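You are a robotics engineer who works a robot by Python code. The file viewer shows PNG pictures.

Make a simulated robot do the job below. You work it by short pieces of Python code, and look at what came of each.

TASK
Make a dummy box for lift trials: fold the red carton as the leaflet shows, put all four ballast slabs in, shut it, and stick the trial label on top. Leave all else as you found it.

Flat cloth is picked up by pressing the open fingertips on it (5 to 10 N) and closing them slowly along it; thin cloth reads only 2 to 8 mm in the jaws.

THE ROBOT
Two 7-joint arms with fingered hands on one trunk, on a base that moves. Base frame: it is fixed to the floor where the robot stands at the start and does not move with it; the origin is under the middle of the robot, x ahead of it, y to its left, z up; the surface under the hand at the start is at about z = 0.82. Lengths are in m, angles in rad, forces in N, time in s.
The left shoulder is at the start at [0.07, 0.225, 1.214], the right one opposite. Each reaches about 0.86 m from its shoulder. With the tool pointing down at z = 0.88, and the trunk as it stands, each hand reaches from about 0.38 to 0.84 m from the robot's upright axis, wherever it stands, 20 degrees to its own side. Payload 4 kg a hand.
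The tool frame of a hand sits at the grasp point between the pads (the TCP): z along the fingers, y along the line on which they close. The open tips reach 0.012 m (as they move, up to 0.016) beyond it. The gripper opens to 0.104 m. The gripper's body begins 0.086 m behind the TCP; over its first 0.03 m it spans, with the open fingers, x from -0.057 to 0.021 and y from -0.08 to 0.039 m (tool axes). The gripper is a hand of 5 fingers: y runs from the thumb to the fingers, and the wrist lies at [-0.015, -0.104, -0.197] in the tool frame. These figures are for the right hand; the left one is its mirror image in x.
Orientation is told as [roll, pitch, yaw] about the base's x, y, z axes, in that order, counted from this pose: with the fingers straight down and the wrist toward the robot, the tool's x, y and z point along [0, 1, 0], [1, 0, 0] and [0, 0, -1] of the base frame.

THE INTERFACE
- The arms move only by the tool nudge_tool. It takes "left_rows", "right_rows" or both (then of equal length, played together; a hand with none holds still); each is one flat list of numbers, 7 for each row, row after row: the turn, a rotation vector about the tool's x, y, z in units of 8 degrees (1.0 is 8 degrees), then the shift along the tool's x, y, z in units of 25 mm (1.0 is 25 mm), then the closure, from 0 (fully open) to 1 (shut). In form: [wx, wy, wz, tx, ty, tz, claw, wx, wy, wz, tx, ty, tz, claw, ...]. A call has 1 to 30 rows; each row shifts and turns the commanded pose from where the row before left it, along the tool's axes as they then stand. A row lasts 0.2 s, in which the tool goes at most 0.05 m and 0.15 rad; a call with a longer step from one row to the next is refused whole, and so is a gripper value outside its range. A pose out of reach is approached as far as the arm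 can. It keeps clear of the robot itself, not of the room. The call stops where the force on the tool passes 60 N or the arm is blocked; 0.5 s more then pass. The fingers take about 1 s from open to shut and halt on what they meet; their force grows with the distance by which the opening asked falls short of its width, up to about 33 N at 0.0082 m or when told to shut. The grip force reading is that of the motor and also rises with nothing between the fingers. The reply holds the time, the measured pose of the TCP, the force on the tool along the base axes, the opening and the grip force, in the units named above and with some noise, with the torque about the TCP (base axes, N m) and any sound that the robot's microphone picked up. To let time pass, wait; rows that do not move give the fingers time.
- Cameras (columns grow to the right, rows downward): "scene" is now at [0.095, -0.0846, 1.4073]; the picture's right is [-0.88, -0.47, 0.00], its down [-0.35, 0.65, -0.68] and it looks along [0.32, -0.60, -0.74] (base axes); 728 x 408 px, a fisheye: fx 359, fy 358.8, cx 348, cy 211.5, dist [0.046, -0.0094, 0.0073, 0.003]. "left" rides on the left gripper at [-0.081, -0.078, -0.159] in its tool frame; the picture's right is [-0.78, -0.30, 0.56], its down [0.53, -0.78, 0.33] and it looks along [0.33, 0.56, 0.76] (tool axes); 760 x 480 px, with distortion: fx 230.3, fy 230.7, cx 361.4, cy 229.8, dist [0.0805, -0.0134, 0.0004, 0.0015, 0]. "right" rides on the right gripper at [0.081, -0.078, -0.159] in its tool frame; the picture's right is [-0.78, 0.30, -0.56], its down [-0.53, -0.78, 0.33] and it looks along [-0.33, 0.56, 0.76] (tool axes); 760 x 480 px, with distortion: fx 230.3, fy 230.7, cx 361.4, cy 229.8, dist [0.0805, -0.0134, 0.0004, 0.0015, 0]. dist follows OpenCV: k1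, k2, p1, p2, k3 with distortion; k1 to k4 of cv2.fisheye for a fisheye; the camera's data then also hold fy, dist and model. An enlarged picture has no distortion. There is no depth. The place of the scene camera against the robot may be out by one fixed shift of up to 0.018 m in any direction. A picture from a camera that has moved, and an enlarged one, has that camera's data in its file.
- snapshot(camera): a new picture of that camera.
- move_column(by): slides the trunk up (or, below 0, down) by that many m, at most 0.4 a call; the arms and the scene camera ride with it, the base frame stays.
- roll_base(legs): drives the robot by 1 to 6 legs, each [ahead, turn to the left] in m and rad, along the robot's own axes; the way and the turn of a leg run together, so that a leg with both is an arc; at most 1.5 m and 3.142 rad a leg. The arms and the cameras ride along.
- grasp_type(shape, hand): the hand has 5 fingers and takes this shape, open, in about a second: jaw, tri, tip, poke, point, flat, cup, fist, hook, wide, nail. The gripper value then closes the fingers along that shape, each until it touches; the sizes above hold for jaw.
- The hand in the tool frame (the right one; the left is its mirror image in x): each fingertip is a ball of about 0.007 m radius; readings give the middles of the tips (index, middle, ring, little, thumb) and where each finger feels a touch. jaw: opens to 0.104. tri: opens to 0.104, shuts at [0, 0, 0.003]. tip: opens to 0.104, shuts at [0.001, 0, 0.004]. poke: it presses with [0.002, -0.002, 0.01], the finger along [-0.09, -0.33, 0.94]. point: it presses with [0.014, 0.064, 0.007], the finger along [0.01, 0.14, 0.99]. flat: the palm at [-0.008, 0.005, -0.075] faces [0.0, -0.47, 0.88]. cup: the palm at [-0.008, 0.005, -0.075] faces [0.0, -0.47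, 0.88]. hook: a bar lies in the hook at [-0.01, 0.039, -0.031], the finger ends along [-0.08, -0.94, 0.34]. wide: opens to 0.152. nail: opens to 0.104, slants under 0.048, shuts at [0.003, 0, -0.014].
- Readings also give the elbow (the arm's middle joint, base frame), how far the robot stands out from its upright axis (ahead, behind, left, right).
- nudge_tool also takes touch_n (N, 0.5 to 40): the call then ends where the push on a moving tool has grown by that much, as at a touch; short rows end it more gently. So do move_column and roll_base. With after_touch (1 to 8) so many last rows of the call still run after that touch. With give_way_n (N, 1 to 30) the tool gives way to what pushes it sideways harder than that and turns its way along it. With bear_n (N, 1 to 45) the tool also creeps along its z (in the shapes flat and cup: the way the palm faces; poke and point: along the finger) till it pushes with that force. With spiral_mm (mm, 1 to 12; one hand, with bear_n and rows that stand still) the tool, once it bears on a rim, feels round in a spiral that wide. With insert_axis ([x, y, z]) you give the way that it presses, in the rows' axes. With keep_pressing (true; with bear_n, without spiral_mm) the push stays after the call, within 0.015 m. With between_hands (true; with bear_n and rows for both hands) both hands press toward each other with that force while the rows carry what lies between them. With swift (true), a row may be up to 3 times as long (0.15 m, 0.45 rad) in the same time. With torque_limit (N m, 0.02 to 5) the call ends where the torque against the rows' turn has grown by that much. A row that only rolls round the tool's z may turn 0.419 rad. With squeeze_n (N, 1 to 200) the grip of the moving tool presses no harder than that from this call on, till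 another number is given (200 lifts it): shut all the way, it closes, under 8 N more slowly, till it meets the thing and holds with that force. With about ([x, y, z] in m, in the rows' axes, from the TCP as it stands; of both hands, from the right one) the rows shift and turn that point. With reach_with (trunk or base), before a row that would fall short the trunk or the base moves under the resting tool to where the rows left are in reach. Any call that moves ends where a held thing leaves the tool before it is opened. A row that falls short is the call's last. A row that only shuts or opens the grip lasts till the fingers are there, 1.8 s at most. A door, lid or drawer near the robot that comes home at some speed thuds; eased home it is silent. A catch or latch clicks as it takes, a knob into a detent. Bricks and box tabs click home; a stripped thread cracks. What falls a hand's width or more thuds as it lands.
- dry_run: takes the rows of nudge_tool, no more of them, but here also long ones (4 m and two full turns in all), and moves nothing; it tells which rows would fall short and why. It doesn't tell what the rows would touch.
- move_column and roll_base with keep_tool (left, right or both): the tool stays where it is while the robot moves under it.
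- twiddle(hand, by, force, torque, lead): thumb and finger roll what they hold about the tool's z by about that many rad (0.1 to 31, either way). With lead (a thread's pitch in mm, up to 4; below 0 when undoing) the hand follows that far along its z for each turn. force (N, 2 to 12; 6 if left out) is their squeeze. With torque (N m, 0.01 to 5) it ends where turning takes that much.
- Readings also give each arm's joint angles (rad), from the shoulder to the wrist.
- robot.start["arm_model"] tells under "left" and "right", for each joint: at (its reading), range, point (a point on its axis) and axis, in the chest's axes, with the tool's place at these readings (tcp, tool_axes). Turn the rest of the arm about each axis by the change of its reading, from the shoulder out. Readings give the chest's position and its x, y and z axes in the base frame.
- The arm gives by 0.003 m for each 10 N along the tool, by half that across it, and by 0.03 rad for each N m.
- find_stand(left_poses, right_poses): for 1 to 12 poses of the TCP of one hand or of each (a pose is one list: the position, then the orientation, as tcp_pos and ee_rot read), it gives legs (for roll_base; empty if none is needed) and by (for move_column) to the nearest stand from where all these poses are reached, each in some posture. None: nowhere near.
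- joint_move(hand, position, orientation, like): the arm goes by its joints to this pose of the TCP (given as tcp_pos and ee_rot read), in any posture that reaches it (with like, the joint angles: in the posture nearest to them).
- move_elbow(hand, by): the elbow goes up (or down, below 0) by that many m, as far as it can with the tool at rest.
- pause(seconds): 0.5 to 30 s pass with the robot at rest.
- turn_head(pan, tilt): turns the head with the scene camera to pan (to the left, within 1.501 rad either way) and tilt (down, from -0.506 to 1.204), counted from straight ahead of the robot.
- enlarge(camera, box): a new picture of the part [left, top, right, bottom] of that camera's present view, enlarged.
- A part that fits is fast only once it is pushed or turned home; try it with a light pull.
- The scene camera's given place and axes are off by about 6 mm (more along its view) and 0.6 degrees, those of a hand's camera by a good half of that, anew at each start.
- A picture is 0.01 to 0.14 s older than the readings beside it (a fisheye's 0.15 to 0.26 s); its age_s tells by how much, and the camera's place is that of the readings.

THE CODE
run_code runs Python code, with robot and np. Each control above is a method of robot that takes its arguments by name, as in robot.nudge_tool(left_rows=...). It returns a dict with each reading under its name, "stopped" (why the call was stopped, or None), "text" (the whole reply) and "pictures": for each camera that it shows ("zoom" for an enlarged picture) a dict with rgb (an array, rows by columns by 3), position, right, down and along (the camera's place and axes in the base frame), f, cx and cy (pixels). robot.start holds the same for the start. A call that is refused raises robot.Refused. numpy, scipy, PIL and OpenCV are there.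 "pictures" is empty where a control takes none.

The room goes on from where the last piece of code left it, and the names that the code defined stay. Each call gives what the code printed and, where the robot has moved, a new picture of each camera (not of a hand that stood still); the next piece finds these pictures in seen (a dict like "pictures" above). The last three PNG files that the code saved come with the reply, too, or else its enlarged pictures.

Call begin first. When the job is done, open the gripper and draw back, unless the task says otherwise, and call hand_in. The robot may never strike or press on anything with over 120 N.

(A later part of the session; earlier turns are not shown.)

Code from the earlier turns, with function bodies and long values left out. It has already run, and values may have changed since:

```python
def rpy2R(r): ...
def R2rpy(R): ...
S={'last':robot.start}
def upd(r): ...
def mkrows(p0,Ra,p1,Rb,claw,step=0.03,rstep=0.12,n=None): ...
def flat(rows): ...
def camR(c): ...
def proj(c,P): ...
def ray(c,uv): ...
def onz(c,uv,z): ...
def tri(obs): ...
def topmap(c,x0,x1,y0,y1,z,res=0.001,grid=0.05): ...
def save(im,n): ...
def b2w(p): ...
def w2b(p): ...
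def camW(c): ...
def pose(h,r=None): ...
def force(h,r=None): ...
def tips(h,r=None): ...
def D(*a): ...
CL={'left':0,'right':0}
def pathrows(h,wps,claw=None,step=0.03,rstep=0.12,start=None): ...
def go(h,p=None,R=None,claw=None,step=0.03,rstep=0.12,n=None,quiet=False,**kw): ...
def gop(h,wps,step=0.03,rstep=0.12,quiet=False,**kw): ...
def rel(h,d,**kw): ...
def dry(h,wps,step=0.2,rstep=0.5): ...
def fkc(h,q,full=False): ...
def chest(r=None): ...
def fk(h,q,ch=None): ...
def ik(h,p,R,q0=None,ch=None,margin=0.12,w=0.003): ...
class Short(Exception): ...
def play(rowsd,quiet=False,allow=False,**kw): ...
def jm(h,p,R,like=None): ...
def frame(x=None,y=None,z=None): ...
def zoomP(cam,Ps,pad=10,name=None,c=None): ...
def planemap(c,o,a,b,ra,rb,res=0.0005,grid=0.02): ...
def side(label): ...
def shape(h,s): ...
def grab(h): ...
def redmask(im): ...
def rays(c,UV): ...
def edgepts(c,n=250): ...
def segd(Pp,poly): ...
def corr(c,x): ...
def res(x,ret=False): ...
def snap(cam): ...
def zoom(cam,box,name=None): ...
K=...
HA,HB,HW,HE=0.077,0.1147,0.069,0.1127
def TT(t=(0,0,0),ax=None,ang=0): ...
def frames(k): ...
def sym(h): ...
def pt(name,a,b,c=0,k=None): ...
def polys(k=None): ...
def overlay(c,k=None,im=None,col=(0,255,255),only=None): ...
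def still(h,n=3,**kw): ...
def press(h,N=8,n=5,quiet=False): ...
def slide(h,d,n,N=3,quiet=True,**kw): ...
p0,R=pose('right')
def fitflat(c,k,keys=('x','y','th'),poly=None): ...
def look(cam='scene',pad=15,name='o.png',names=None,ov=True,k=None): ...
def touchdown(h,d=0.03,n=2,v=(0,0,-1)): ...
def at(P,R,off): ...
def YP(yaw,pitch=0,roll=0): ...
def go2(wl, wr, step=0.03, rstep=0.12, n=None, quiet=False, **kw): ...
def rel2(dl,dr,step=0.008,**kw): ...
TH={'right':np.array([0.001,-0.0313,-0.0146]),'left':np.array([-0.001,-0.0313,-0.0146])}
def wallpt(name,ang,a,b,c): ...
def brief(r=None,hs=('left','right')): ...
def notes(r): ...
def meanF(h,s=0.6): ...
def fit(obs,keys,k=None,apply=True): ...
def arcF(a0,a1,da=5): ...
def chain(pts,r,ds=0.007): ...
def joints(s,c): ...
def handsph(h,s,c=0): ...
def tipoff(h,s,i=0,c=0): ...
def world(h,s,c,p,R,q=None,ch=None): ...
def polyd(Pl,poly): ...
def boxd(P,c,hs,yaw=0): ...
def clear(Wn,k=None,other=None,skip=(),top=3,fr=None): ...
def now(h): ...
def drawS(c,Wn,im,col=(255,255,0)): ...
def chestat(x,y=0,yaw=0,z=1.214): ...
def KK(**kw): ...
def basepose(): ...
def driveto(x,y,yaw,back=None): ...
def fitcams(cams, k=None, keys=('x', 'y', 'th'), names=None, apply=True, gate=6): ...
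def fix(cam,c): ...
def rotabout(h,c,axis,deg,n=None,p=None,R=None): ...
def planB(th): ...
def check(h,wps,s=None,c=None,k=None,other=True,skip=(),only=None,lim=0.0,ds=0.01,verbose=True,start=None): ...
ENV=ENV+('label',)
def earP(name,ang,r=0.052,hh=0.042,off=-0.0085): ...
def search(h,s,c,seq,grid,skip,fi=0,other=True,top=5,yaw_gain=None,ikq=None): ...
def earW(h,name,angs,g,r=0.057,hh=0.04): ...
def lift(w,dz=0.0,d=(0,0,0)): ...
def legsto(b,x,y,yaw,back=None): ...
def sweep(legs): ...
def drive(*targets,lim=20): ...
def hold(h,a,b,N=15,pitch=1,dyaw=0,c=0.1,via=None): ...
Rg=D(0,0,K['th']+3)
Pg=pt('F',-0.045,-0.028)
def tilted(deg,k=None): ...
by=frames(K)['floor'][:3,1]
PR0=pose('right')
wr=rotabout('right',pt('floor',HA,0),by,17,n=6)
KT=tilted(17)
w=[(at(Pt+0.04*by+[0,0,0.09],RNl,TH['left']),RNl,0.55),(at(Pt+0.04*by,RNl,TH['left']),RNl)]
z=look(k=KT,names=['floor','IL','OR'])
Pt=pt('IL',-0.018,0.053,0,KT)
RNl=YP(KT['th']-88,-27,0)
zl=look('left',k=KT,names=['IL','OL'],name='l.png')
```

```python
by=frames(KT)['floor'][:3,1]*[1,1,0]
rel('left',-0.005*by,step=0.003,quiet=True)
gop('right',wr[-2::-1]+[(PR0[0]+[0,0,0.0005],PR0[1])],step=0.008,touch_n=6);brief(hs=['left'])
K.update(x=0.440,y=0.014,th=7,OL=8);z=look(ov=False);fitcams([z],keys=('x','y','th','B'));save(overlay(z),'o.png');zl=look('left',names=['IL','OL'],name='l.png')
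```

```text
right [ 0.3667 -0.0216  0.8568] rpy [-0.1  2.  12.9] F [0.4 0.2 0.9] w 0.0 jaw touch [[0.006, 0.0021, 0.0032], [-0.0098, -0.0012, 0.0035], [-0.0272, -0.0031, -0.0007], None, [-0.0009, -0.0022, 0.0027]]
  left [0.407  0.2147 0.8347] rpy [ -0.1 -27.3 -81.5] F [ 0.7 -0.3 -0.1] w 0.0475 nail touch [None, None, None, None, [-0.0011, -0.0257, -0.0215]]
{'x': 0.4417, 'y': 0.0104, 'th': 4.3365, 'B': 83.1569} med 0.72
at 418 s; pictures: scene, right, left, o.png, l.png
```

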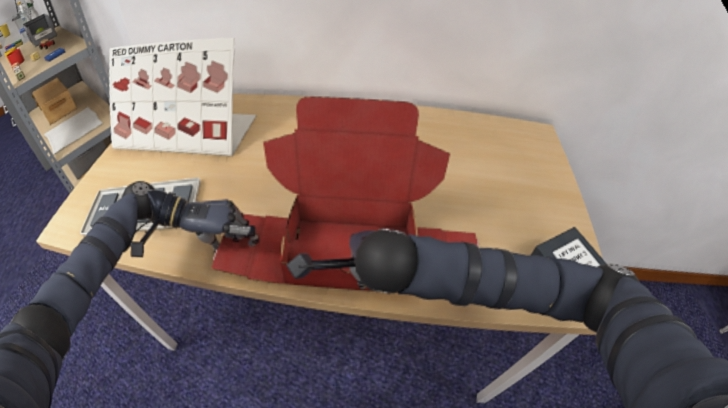

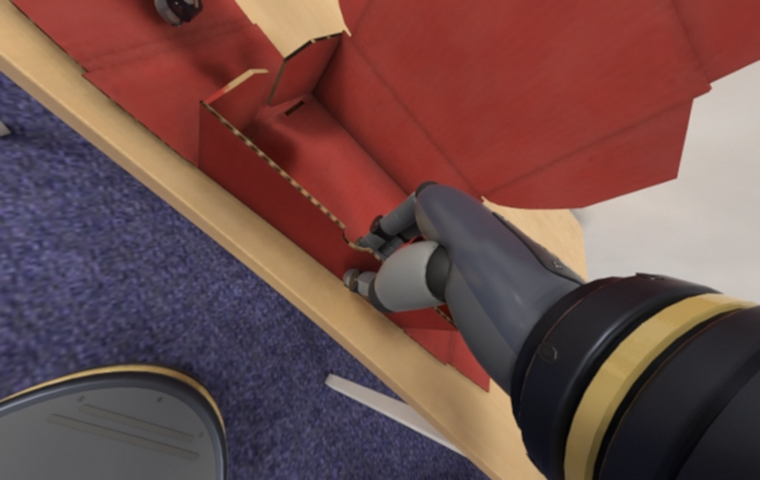

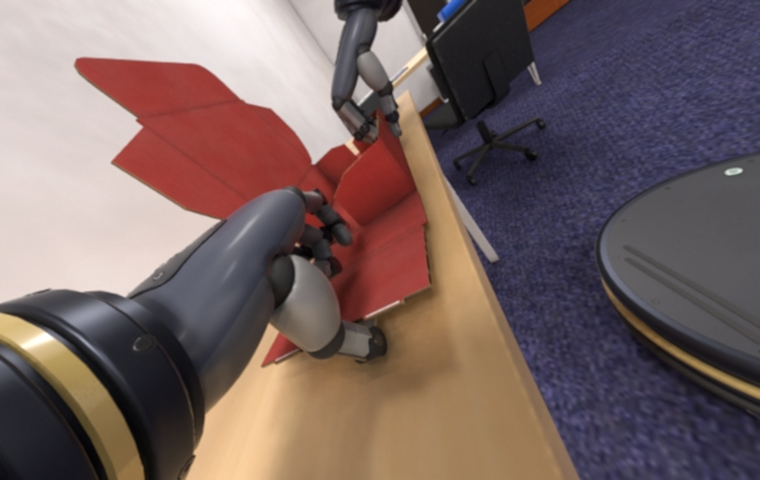

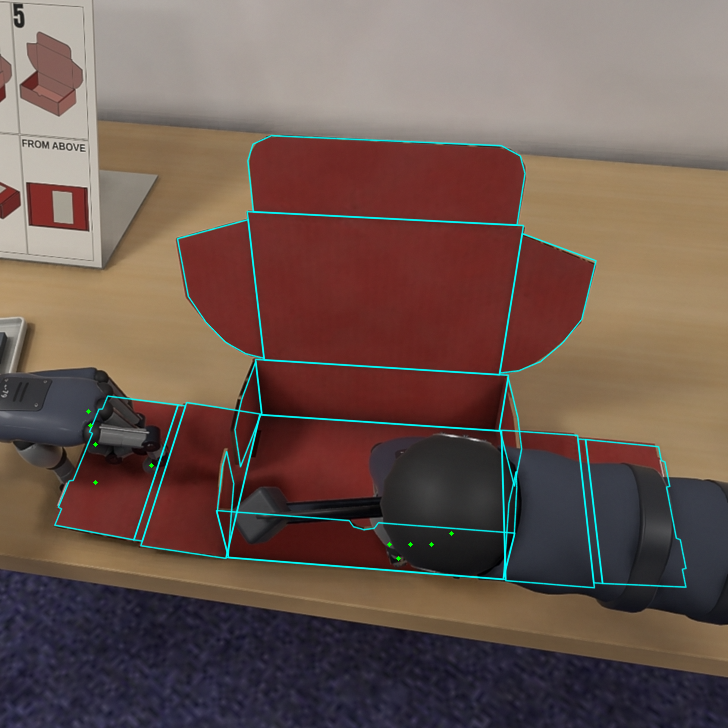

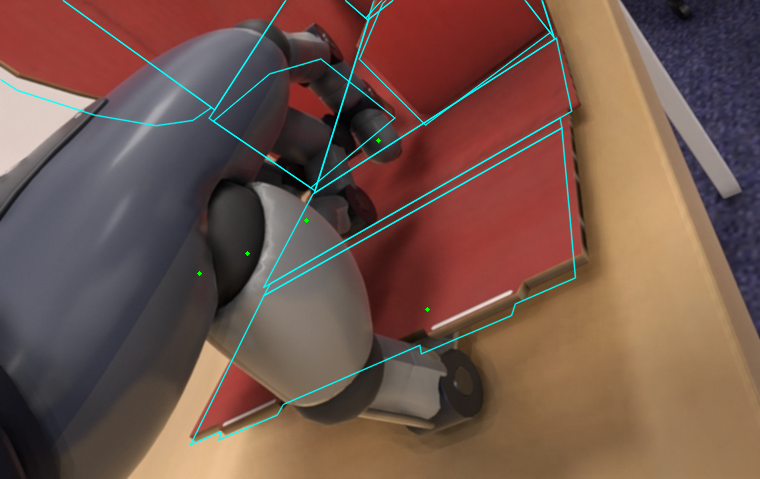

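```python
def hold2(h,a,b,N=18,pitch=1,c=0.1):
    go(h,claw=c,squeeze_n=200,quiet=True)
    Rh=D(0,pitch,K['th']);Ph=at(pt('floor',a,b,0.0085),Rh,tipoff(h,'jaw',1,c))
    go(h,Ph+[0,0,0.012],Rh,step=0.01,quiet=True);touchdown(h,0.02,n=4);press(h,N,6)
hold2('right',-0.026,-0.04,18)
z=look(ov=False);fitcams([z],keys=('x','y','th','B','L'));save(overlay(z),'o.png');zr=look('right',names=['EBL','EFL','B'],name='r.png');brief(hs=['left']);print(tips('left')[4])
```

```text
touch right [ 0.3649 -0.0248  0.8352] True
  right [ 0.3652 -0.0255  0.8332] rpy [ 0.1 -1.5  4.4] F [-3.5 -2.4 19.9] w 0.0937 jaw touch [None, [-0.01, 0.0551, 0.012], None, None, None]
{'x': 0.4417, 'y': 0.012, 'th': 5.18, 'B': 85.4601, 'L': 0.0499} med 0.42
  left [0.4055 0.215  0.8353] rpy [  0.2 -27.3 -81.5] F [-0.4  0.7 -1.4] w 0.0476 nail touch [None, None, None, None, [-0.0009, -0.0273, -0.02]]
[0.3988 0.2484 0.8341]
at 425 s; pictures: scene, right, o.png, r.png
```

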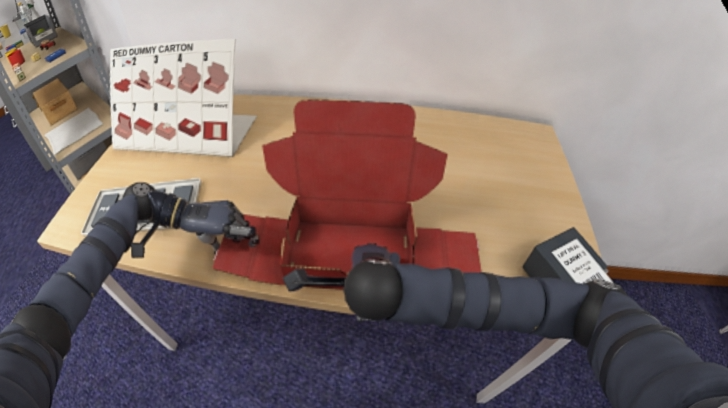

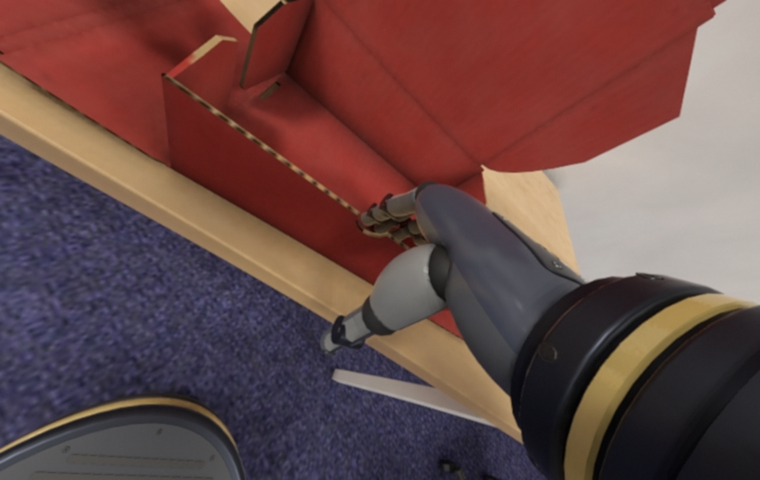

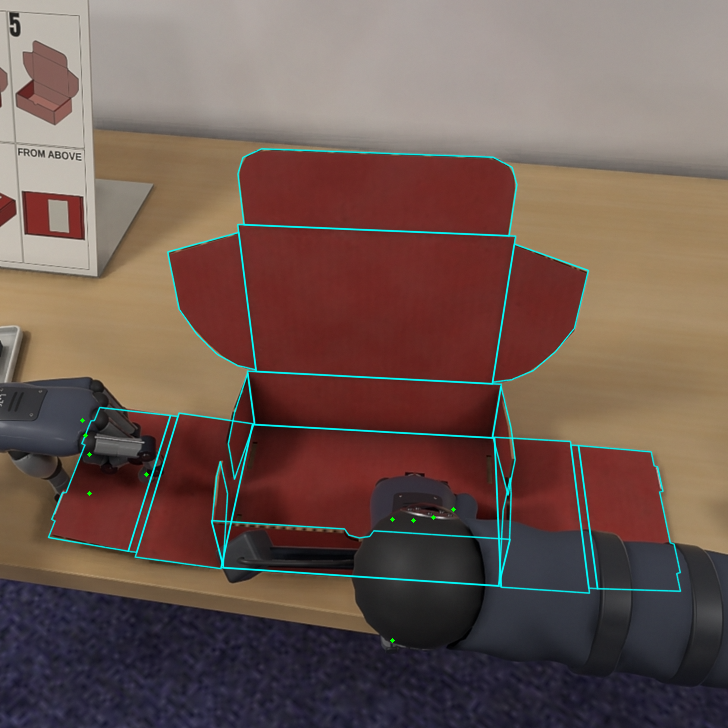

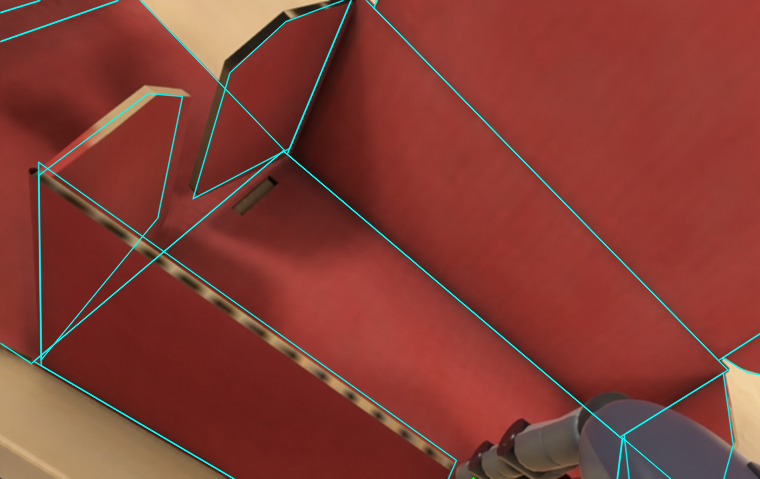

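```python
K['F']=89;K['EFL']=84
def endk(n,O,GI): return KK(**{'O'+n:O,'G'+n:GI/2,'I'+n:GI/2})
def endW(h,states,a=-0.02,r=0.049,pitch=-27,dy=2):
    n='L' if h=='left' else 'R';s=1 if n=='L' else -1;out=[]
    for O,GI in states:
        R=YP(K['th']-s*(90-dy),pitch,0);out.append((at(pt('I'+n,a,s*r,-0.0085,endk(n,O,GI)),R,TH[h]),R))
    return out
st=[(10,6),(15,12)]+[(o,16) for o in range(20,86,5)]+[(88,20),(90,26),(90,34),(90,42)]
wa=endW('left',st);print(pose('left')[0],wa[0][0])
for i in (0,6,12,16,len(st)-1): print(st[i],clear(world('left','nail',0.55,*wa[i]),endk('L',*st[i]),now('right'),top=3))
assert check('left',wa,only=ENV+('WL','L','B','F'),lim=2)
for seg in (wa[:7],wa[7:14],wa[14:]):
    gop('left',seg,step=0.012);print(meanF('left'))
K.update(endk('L',90,42));z=look(names=['floor','IL','OL','WL']);zr=look('right',names=['IL','OL','EBL'],name='r.png')
```

```text
[0.4055 0.215  0.8353] [0.4053 0.2155 0.8414]
(10, 6) [(-0.1, 'thumb', 'IL'), (8.8, 'thumb', 'table'), (24.9, 'indexT', 'GL')]
(40, 16) [(-0.0, 'thumbT', 'IL'), (41.2, 'thumbT', 'GL'), (48.2, 'thumbT', 'OL')]
(70, 16) [(0.0, 'thumbT', 'IL'), (41.2, 'thumbT', 'GL'), (48.2, 'thumbT', 'OL')]
(88, 20) [(-0.0, 'thumbT', 'IL'), (39.2, 'thumb', 'GL'), (45.6, 'thumb', 'OL')]
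(90, 42) [(-0.0, 'thumbT', 'IL'), (29.6, 'thumb', 'GL'), (36.3, 'thumb', 'OL')]
check left ik -0.0 [(8.8, 'thumb', 'table'), (49.3, 'palm', 'WL'), (49.5, 'palm', 'L'), (61.6, 'indexT', 'other')]
  left [0.4099 0.184  0.9084] rpy [ -0.2 -26.9 -82.7] F [-1.3  1.9 -0.4] w 0.0474 nail touch [None, None, None, None, [-0.002, -0.0237, -0.0163]]
[-0.45  0.94 -0.87]
  left [0.4145 0.117  0.9461] rpy [  0.1 -27.  -82.7] F [ 0.4  1.4 -0.8] w 0.0472 nail touch [None, None, None, None, [0.0016, -0.0268, -0.0055]]
[-0.3   0.68 -0.15]
  left [0.4199 0.0621 0.9417] rpy [  0.2 -27.  -82.7] F [0.4 2.8 0.4] w 0.0472 nail touch [None, None, None, None, [0.0029, -0.0261, -0.0061]]
[0.59 1.89 0.84]
at 433 s; pictures: scene, left, o.png, r.png
```

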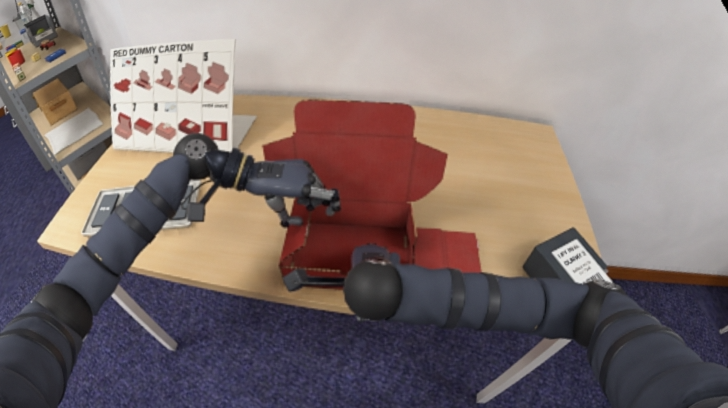

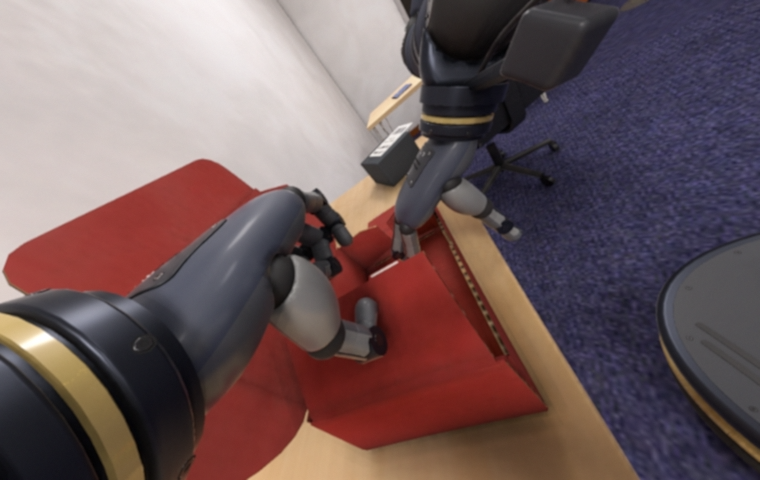

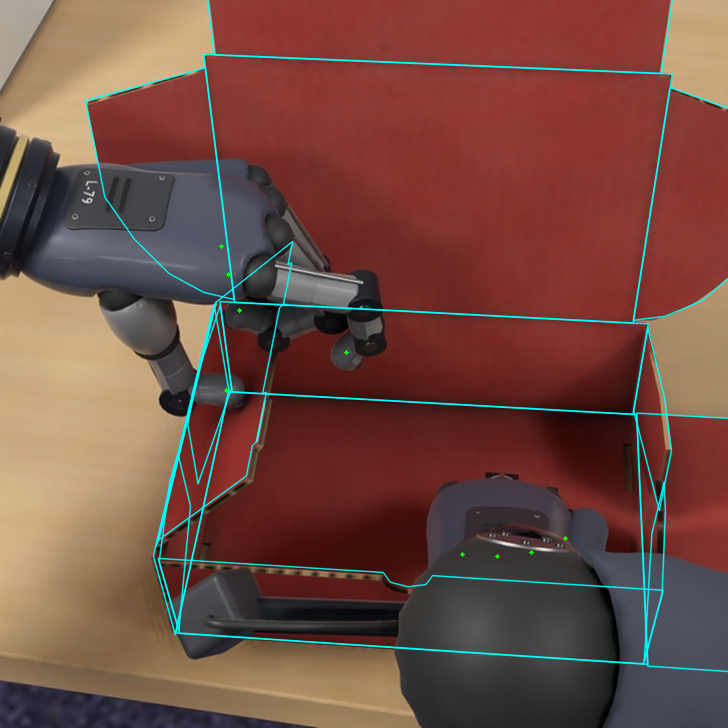

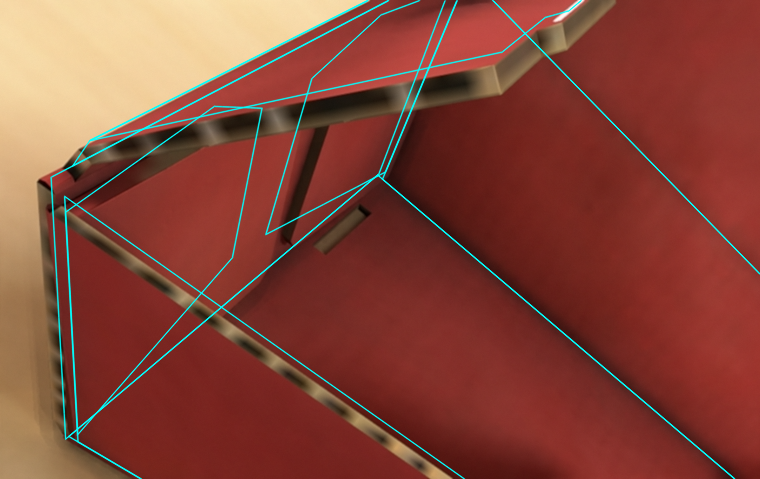

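```python
wb=endW('left',[(90,30),(85,20),(75,16),(65,14),(55,12),(45,10),(38,8)])
gop('left',wb,step=0.012);print(meanF('left'))
K.update(endk('L',52,15));z=look(names=['floor','IL','OL','WL']);zr=look('right',names=['IL','OL','EBL'],name='r.png')
```

```text
left [0.4064 0.1891 0.8996] rpy [ -0.3 -27.2 -83.1] F [ 0.8 -0.4 -0.6] w 0.0479 nail touch None
[0.1  0.07 0.1 ]
at 437 s; pictures: scene, left, o.png, r.png
```

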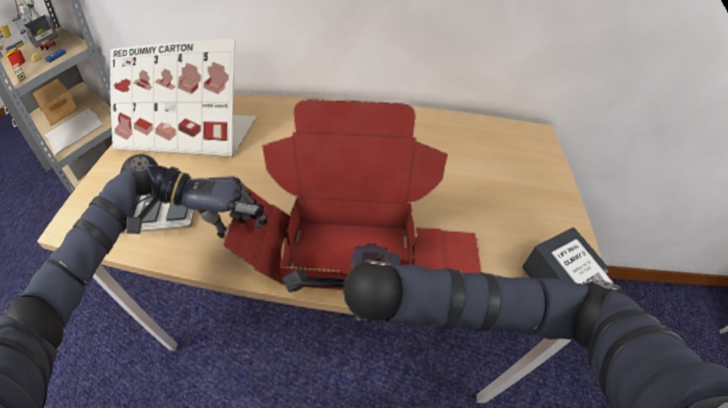

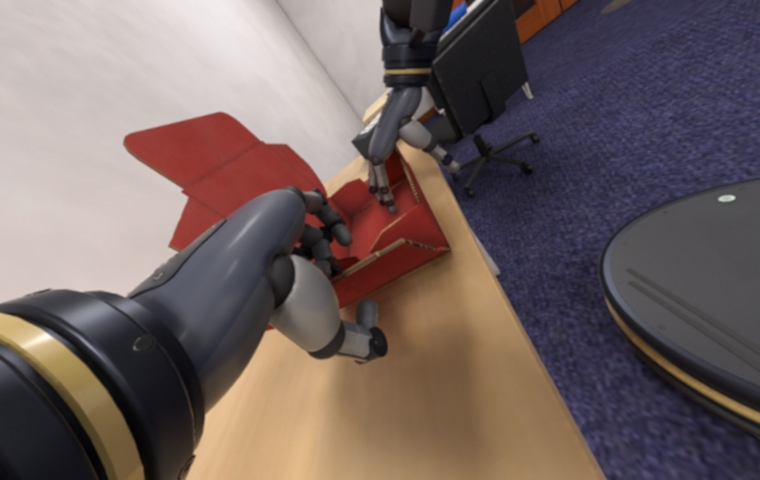

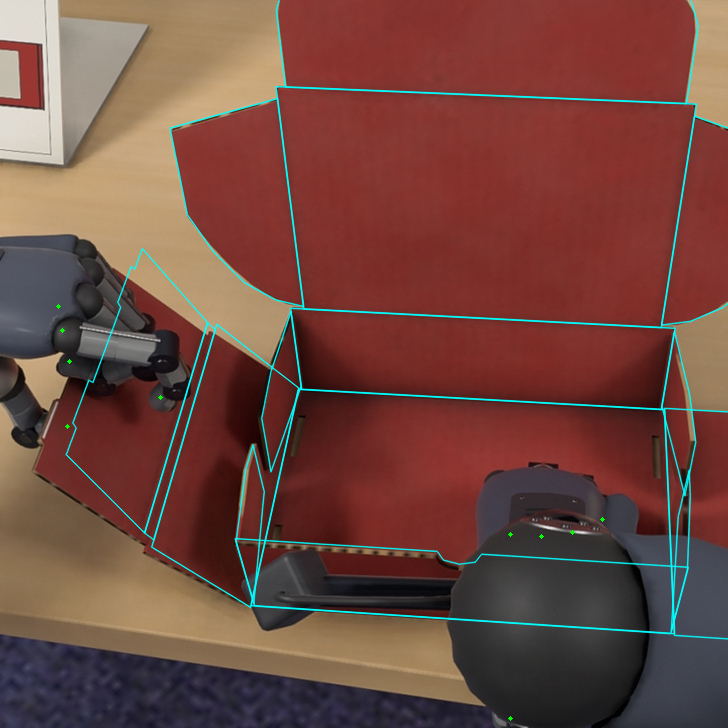

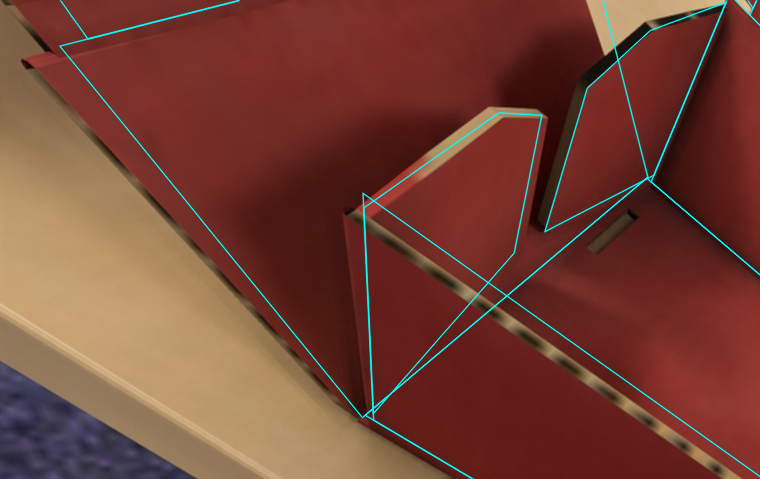

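```python
fit([(z,'IL',(-0.071,0.066),(35,470)),(z,'OL',(-0.078,0.0705),(144,551)),(zr,'OL',(-0.078,0.0705),(24,63)),(zr,'F',(-HW,HE),(349,213)),(z,'F',(-0.058,0),(460,566))],['OL','IL','F'])
def rollpose(h,O,GI,r,pitch,c,a=-0.008,thumb=None):
    n='L' if h=='left' else 'R';s=1 if n=='L' else -1;k=endk(n,O,GI);fr=frames(k);R=YP(K['th']-s*90,pitch,0)
    def place(c):
        p=at(pt('I'+n,a,s*r,-0.0085,k),R,tipoff(h,'jaw',1,c));W_,nm=world(h,'jaw',c,p,R);M=fr['I'+n];Ll=(W_[:,:3]-M[:3,3])@M[:3,:3]
        m=np.isin(nm,['index','indexT','middle','middleT','ring','ringT'])&(s*Ll[:,1]<0.07)&(s*Ll[:,1]>0.005)
        return p-M[:3,2]*((Ll[m,2]+W_[m,3]).max()+0.0013)
    if thumb is not None:
        for _ in range(6):
            p=place(c);tp=p+R@tipoff(h,'jaw',4,c);M=fr['O'+n];gap=-((tp-M[:3,3])@M[:3,2])-0.0085-thumb;c=float(np.clip(c+gap/0.104,0,1))
    return place(c),R,c,k
ST=[(45,8,0.048,-50,0.3,None),(60,12,0.05,-45,0.3,None),(75,16,0.05,-40,0.3,None),(88,22,0.05,-35,0.3,None),(90,45,0.05,-28,0.3,None),(90,70,0.05,-18,0.3,None),(90,90,0.048,-8,0.4,0.008),(90,105,0.047,0,0.4,0.001),(90,120,0.046,5,0.5,0),(90,135,0.045,8,0.6,0),(90,150,0.044,8,0.7,0),(90,165,0.043,6,0.8,0),(90,178,0.042,4,0.9,0)]
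for O,GI,r,pi,c,tb in ST:
    p,R,c,k=rollpose('left',O,GI,r,pi,c,thumb=tb);q,e,_=ik('left',p,R);print((O,GI),round(c,2),'thumb z',round((p+R@tipoff('left','jaw',4,c))[2]-0.82,3),round(e,4),clear(world('left','jaw',c,p,R,q),k,now('right'),top=4))
```

```text
{'OL': 44.3766, 'IL': 3.889, 'F': 85.6464} res [ -0.9  -2.   -3.6   1.4  -2.5 -14.   -4.6  -9.2  -1.4   3.8]
(45, 8) 0.3 thumb z 0.018 0.0001 [(-0.0, 'middle', 'IL'), (10.6, 'thumbT', 'table'), (42.6, 'middleT', 'GL'), (42.9, 'wrist', 'tray')]
(60, 12) 0.3 thumb z 0.051 0.0 [(0.0, 'middle', 'IL'), (43.3, 'middleT', 'GL'), (43.5, 'thumbT', 'table'), (50.3, 'middleT', 'OL')]
(75, 16) 0.3 thumb z 0.071 0.0 [(0.1, 'middle', 'IL'), (42.4, 'indexT', 'GL'), (49.4, 'indexT', 'OL'), (54.3, 'little', 'WL')]
(88, 22) 0.3 thumb z 0.079 0.0 [(0.0, 'middleT', 'IL'), (42.2, 'indexT', 'GL'), (49.2, 'indexT', 'OL'), (51.5, 'palm', 'WL')]
(90, 45) 0.3 thumb z 0.079 0.0 [(0.0, 'middleT', 'IL'), (36.8, 'thumbT', 'EFL'), (38.0, 'thumbT', 'GL'), (38.0, 'thumbT', 'OL')]
(90, 70) 0.3 thumb z 0.076 0.0 [(0.0, 'middleT', 'IL'), (26.4, 'thumbT', 'EFL'), (27.5, 'thumbT', 'GL'), (27.5, 'thumbT', 'OL')]
(90, 90) 0.47 thumb z 0.076 0.0 [(-0.0, 'indexT', 'IL'), (8.6, 'thumbT', 'GL'), (8.6, 'thumbT', 'OL'), (10.8, 'thumbT', 'EFL')]
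(90, 105) 0.54 thumb z 0.073 0.0 [(-0.0, 'indexT', 'IL'), (1.0, 'thumbT', 'GL'), (1.0, 'thumbT', 'OL'), (4.3, 'thumbT', 'EFL')]
(90, 120) 0.58 thumb z 0.065 0.0 [(-2.1, 'thumbT', 'EFL'), (0.0, 'indexT', 'IL'), (0.0, 'thumbT', 'OL'), (1.9, 'thumbT', 'GL')]
(90, 135) 0.63 thumb z 0.057 0.0 [(-4.5, 'thumbT', 'EFL'), (0.0, 'indexT', 'IL'), (0.0, 'thumbT', 'OL'), (3.9, 'thumbT', 'GL')]
(90, 150) 0.71 thumb z 0.047 0.0 [(-4.5, 'thumbT', 'EFL'), (-0.0, 'indexT', 'IL'), (0.0, 'thumbT', 'OL'), (5.9, 'thumb', 'GL')]
(90, 165) 0.81 thumb z 0.038 0.0 [(-4.4, 'thumbT', 'EFL'), (-0.0, 'indexT', 'IL'), (0.0, 'thumbT', 'OL'), (7.5, 'thumb', 'GL')]
(90, 178) 0.9 thumb z 0.033 0.0 [(-4.5, 'thumbT', 'EFL'), (-0.1, 'thumbT', 'OL'), (0.0, 'indexT', 'IL'), (10.1, 'thumb', 'GL')]
at 437 s; pictures: none, as the robot has not moved
```

```python
bx=frames(K)['floor'][:3,0];by=frames(K)['floor'][:3,1]
p,R=pose('left');w=[(p+0.025*by+[0,0,0.025],R),(p+0.11*by+[0,0,0.07],R)]
assert check('left',w,lim=2);gop('left',w,step=0.015,quiet=True);shape('left','jaw');press('right',24,4,quiet=True)
def rollW(h,ST,sub=3):
    out=[]
    for O,GI,r,pi,c,tb in ST:
        p,R,c,k=rollpose(h,O,GI,r,pi,c,thumb=None if tb is None else tb+0.0015);out.append((p,R,c,sub))
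    return out
def smooth(h,wps):
    # closure interpolated over the rows of each segment
    p,R=pose(h);c=CL[h];rows=[]
    for p1,R1,c1,n in wps:
        n=max(n,len(mkrows(p,R,p1,R1,0,0.02,0.1)));rr=mkrows(p,R,p1,R1,c1,n=n)
        for i,x in enumerate(rr): x[6]=c+(c1-c)*(i+1)/n
        rows+=rr;p,R,c=p1,R1,c1
    return rows
WR_=rollW('left',ST);p0,R0_,_,_=rollpose('left',42,2,0.048,-50,0.3)
w=[(p0+0.035*by+[0,0,0.05],R0_,0.3),(p0+0.02*by+[0,0,0.004],R0_)]
assert check('left',w,lim=2);gop('left',w,step=0.02,quiet=True)
play({'left':smooth('left',WR_[:7])});print(meanF('left'))
K.update(endk('L',90,90));z=look(names=['floor','IL','OL','WL']);zr=look('right',names=['IL','OL','EBL'],name='r.png')
```

```text
check left ik -0.0 [(1.3, 'middle', 'IL'), (50.2, 'indexT', 'GL'), (55.6, 'indexT', 'OL'), (57.5, 'little', 'WL')]
Traceback (most recent call last):
  File "code77", line 4, in <module>
    assert check('left',w,lim=2);gop('left',w,step=0.015,quiet=True);shape('left','jaw');press('right',24,4,quiet=True)
           ~~~~~^^^^^^^^^^^^^^^^
AssertionError
at 437 s; pictures: none, as the robot has not moved
```

```python
w=[(p+0.02*by+[0,0,0.024],R),(p+0.11*by+[0,0,0.08],R)]
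assert check('left',w,lim=0);gop('left',w,step=0.015,quiet=True);shape('left','jaw');press('right',24,4,quiet=True)
def rollW(h,ST,sub=3):
    out=[]
    for O,GI,r,pi,c,tb in ST:
        p,R,c,k=rollpose(h,O,GI,r,pi,c,thumb=None if tb is None else tb+0.0015);out.append((p,R,c,sub))
    return out
def smooth(h,wps):
    p,R=pose(h);c=CL[h];rows=[]
    for p1,R1,c1,n in wps:
        n=max(n,len(mkrows(p,R,p1,R1,0,0.02,0.1)));rr=mkrows(p,R,p1,R1,c1,n=n)
        for i,x in enumerate(rr): x[6]=c+(c1-c)*(i+1)/n
        rows+=rr;p,R,c=p1,R1,c1
    return rows
WR_=rollW('left',ST);p0,R0_,_,_=rollpose('left',42,2,0.048,-50,0.3)
w=[(p0+0.045*by+[0,0,0.06],R0_,0.3),(p0+0.022*by+[0,0,0.006],R0_)]
assert check('left',w,lim=2);gop('left',w,step=0.02,quiet=True)
play({'left':smooth('left',WR_[:7])});print(meanF('left'))
K.update(endk('L',90,90));z=look(names=['floor','IL','OL','WL']);zr=look('right',names=['IL','OL','EBL'],name='r.png')
```

```text
check left ik -0.0 [(2.4, 'middleT', 'IL'), (50.0, 'indexT', 'GL'), (55.3, 'indexT', 'OL'), (56.8, 'little', 'WL')]
check left ik -0.0 [(4.4, 'thumbT', 'table'), (32.7, 'middle', 'IL'), (35.8, 'wrist', 'tray'), (68.0, 'middleT', 'GL')]
  left [0.4137 0.1083 0.9043] rpy [  0.3  -8.3 -84.5] F [-0.3  0.1  2.8] w 0.0567 jaw touch [[-0.0101, 0.0413, 0.0119], [0.0067, 0.0331, 0.0124], None, None, None]
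[-0.39  0.64  2.08]
at 450 s; pictures: scene, left, o.png, r.png
```

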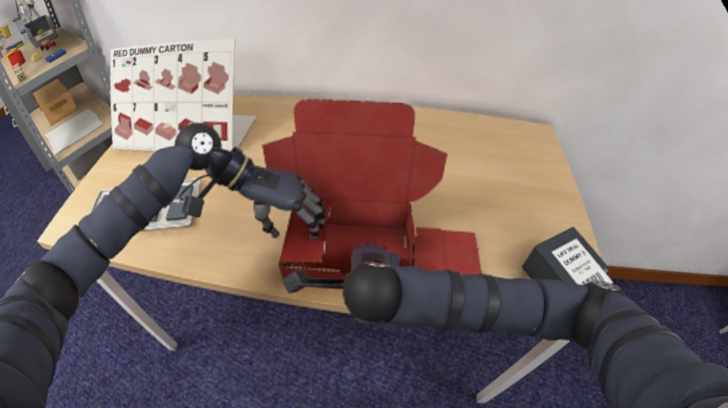

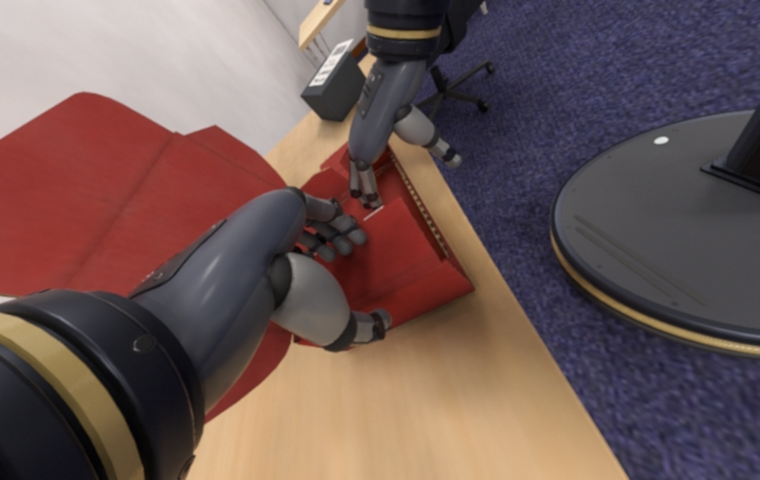

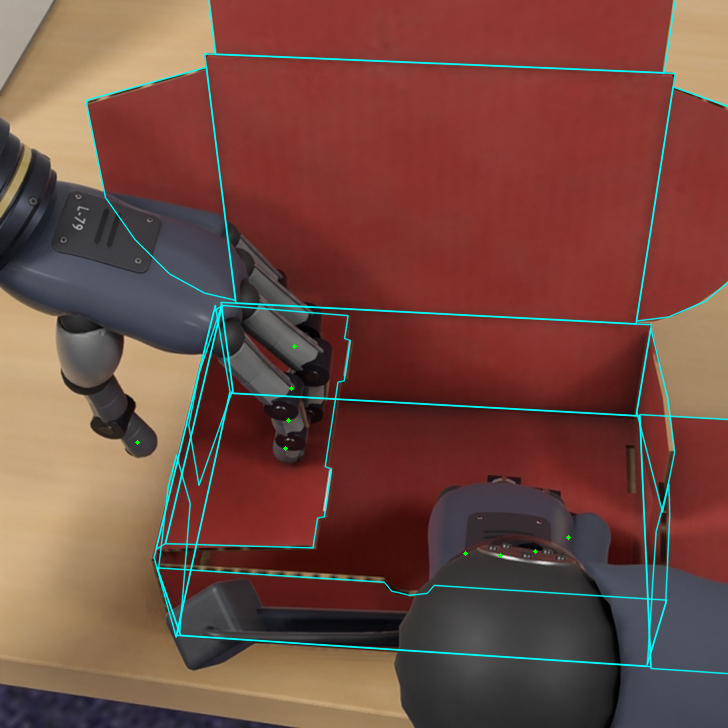

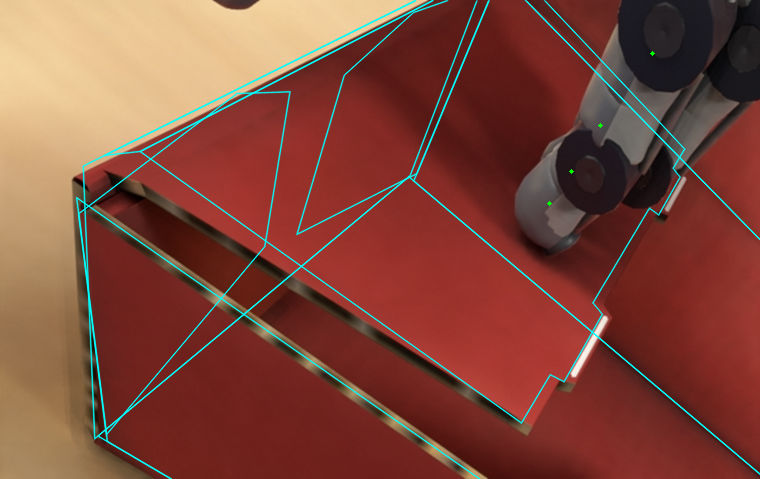

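```python
play({'left':smooth('left',WR_[7:11])});print(meanF('left'),S['last']['left_grip_force'])
K.update(endk('L',90,150));z=look(names=['floor','IL','OL','WL']);zr=look('right',names=['IL','OL','EBL'],name='r.png',ov=False)
```

```text
left [0.4156 0.1126 0.8703] rpy [  0.    8.2 -84.9] F [-0.1  5.1  5.7] w 0.028 jaw touch [[-0.006, 0.0139, 0.0056], [0.0141, 0.0158, 0.0106], None, None, [0.0001, -0.0126, 0.0015]]
[-0.12  1.34  3.31] 1.7
at 454 s; pictures: scene, left, o.png, r.png
```

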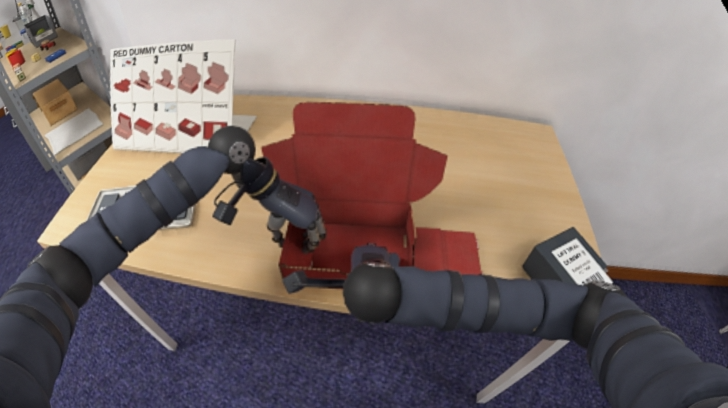

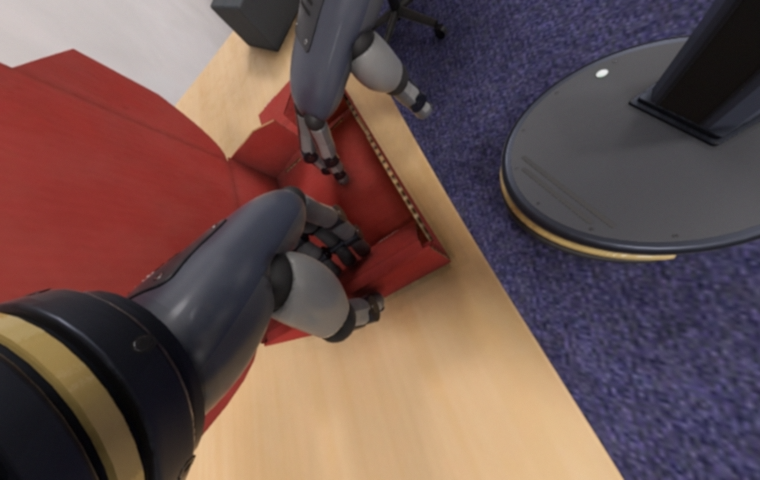

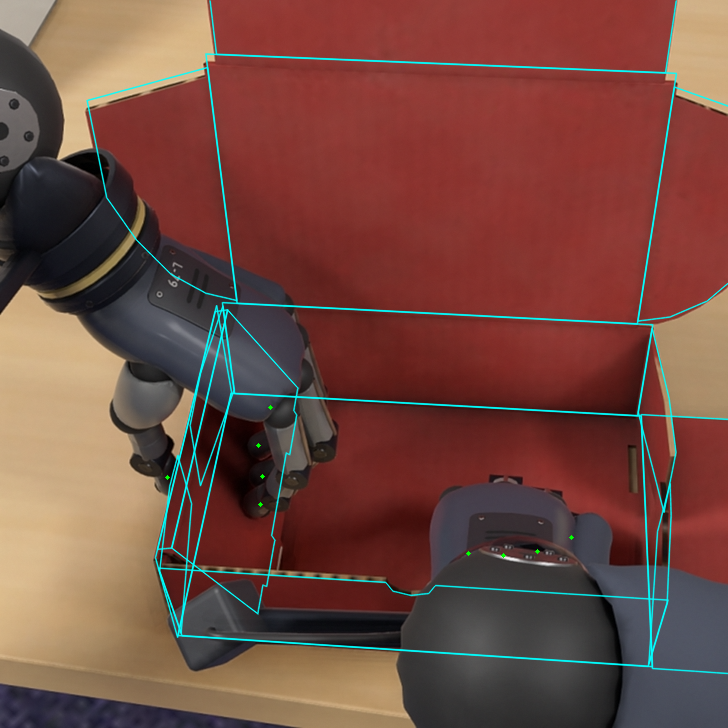

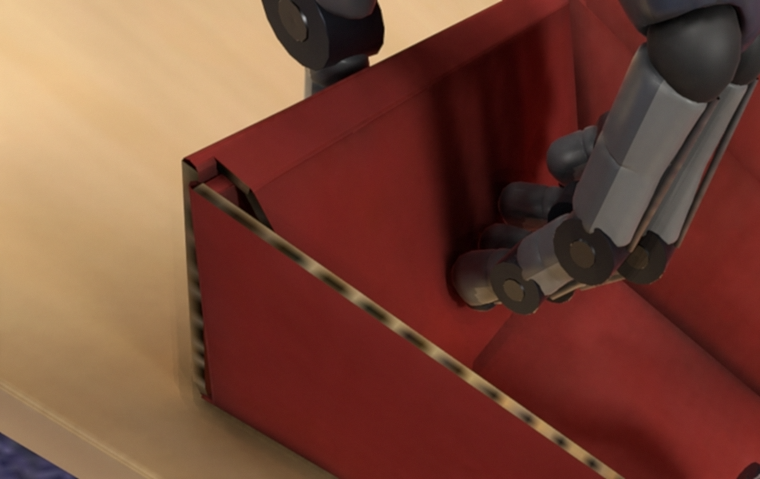

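```python
play({'left':smooth('left',WR_[11:12])});print(meanF('left'),S['last']['left_grip_force'])
zr0=look('right',names=['IL','OL','EBL'],name='r0.png',ov=False)
play({'left':smooth('left',WR_[12:13])});print(meanF('left'),S['last']['left_grip_force'],CL)
K.update(endk('L',90,178));z=look(names=['floor','IL','OL'],ov=False);zr=look('right',names=['IL','OL','EBL'],name='r.png',ov=False)
```

```text
left [0.4133 0.1171 0.8631] rpy [  0.3   6.1 -84.9] F [-1.2  2.9 12.5] w 0.0226 jaw touch [[-0.0056, 0.0115, 0.0044], [0.0147, 0.0143, 0.0089], [0.0268, 0.0117, 0.0021], None, [0.0001, -0.0099, 0.001]]
[-0.29  1.06  8.61] 9.3
  left [0.4135 0.118  0.8598] rpy [  0.1   3.3 -84.9] F [ 2.3 -2.4 14.9] w 0.0191 jaw touch [[-0.0067, 0.0126, 0.0051], [0.0129, 0.0139, 0.0073], [0.0287, 0.0106, 0.0023], None, [-0.0012, -0.0097, 0.0005]]
[ 2.33 -3.59 15.24] 28.6 {'left': 0.8838359661038805, 'right': 0.1}
at 457 s; pictures: scene, left, r0.png, o.png, r.png
```

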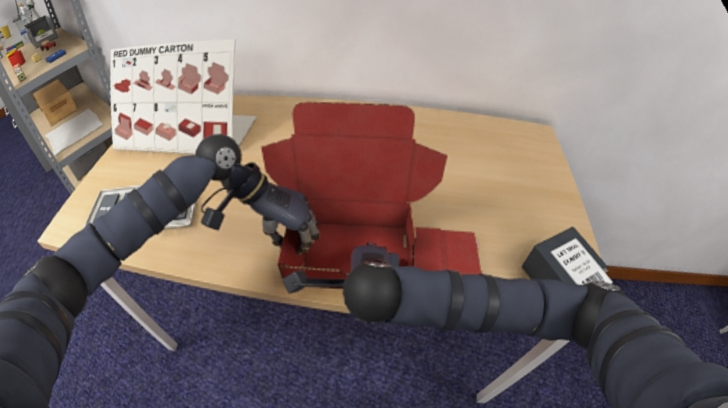

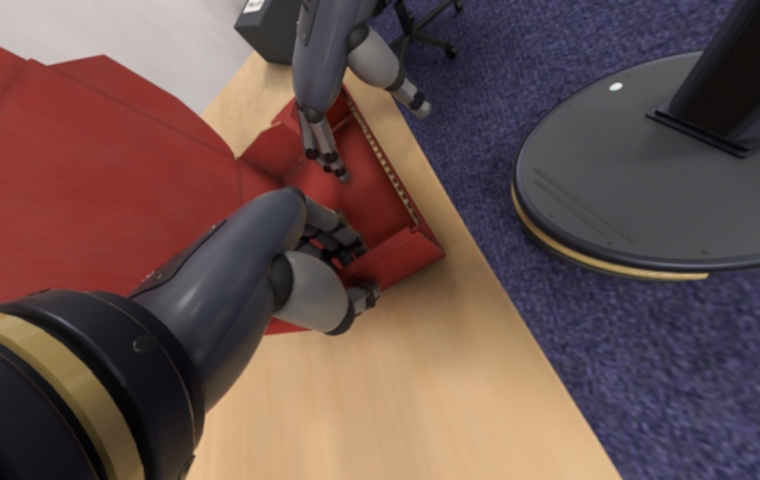

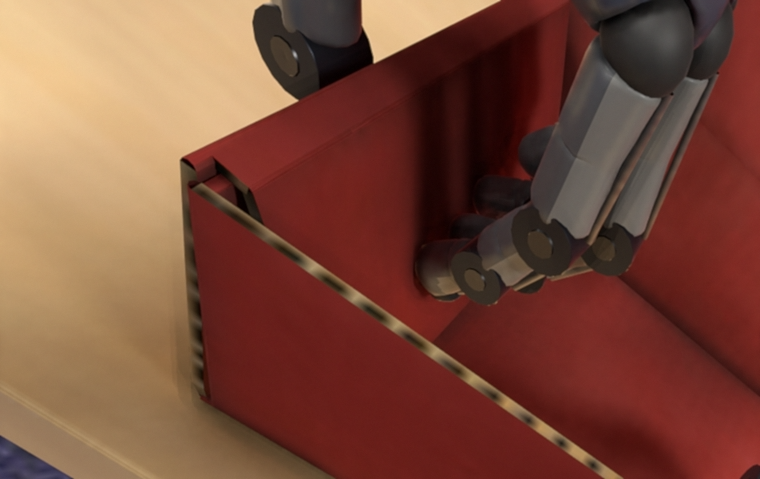

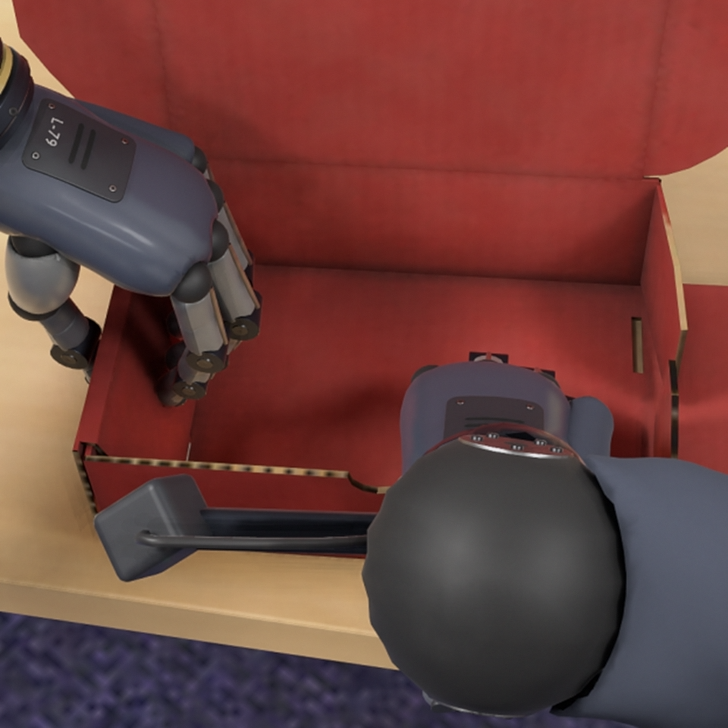

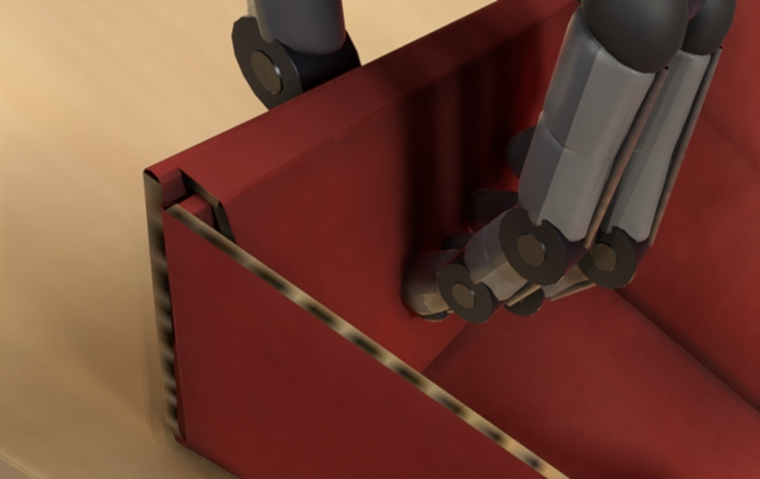

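```python
def nud(h,d,claw=None,n=2,**kw):
    R=pose(h)[1];c=CL[h] if claw is None else claw
    return play({h:[[0,0,0]+list(R.T@np.array(d,float)/n/0.025)+[c] for _ in range(n)]},quiet=True,**kw)
for i in range(6):
    r=nud('left',[0,0,0.0015]);notes(r);print(pose('left')[0],meanF('left',0.5),S['last']['left_width'],S['last']['left_grip_force'])
    if S['last']['left_width']<0.013: break
z=look(names=['floor','IL','OL'],ov=False);zr=look('right',names=['IL','OL','EBL'],name='r.png',ov=False)
```

```text
[0.414  0.1182 0.8602] [ 1.87 -2.64 13.3 ] 0.0193 28.7
[0.4139 0.1183 0.8603] [ 1.86 -3.33 10.2 ] 0.0193 29.0
[0.4139 0.1185 0.8604] [ 1.74 -2.86  7.74] 0.0193 28.2
[0.4136 0.1197 0.8603] [ 1.98 -1.57  4.99] 0.0187 26.4
[0.4126 0.1193 0.8601] [ 1.64 -1.57  3.41] 0.0178 22.6
[0.4137 0.119  0.8617] [ 2.34 -2.9   2.62] 0.0151 13.0
at 464 s; pictures: scene, left, o.png, r.png
```

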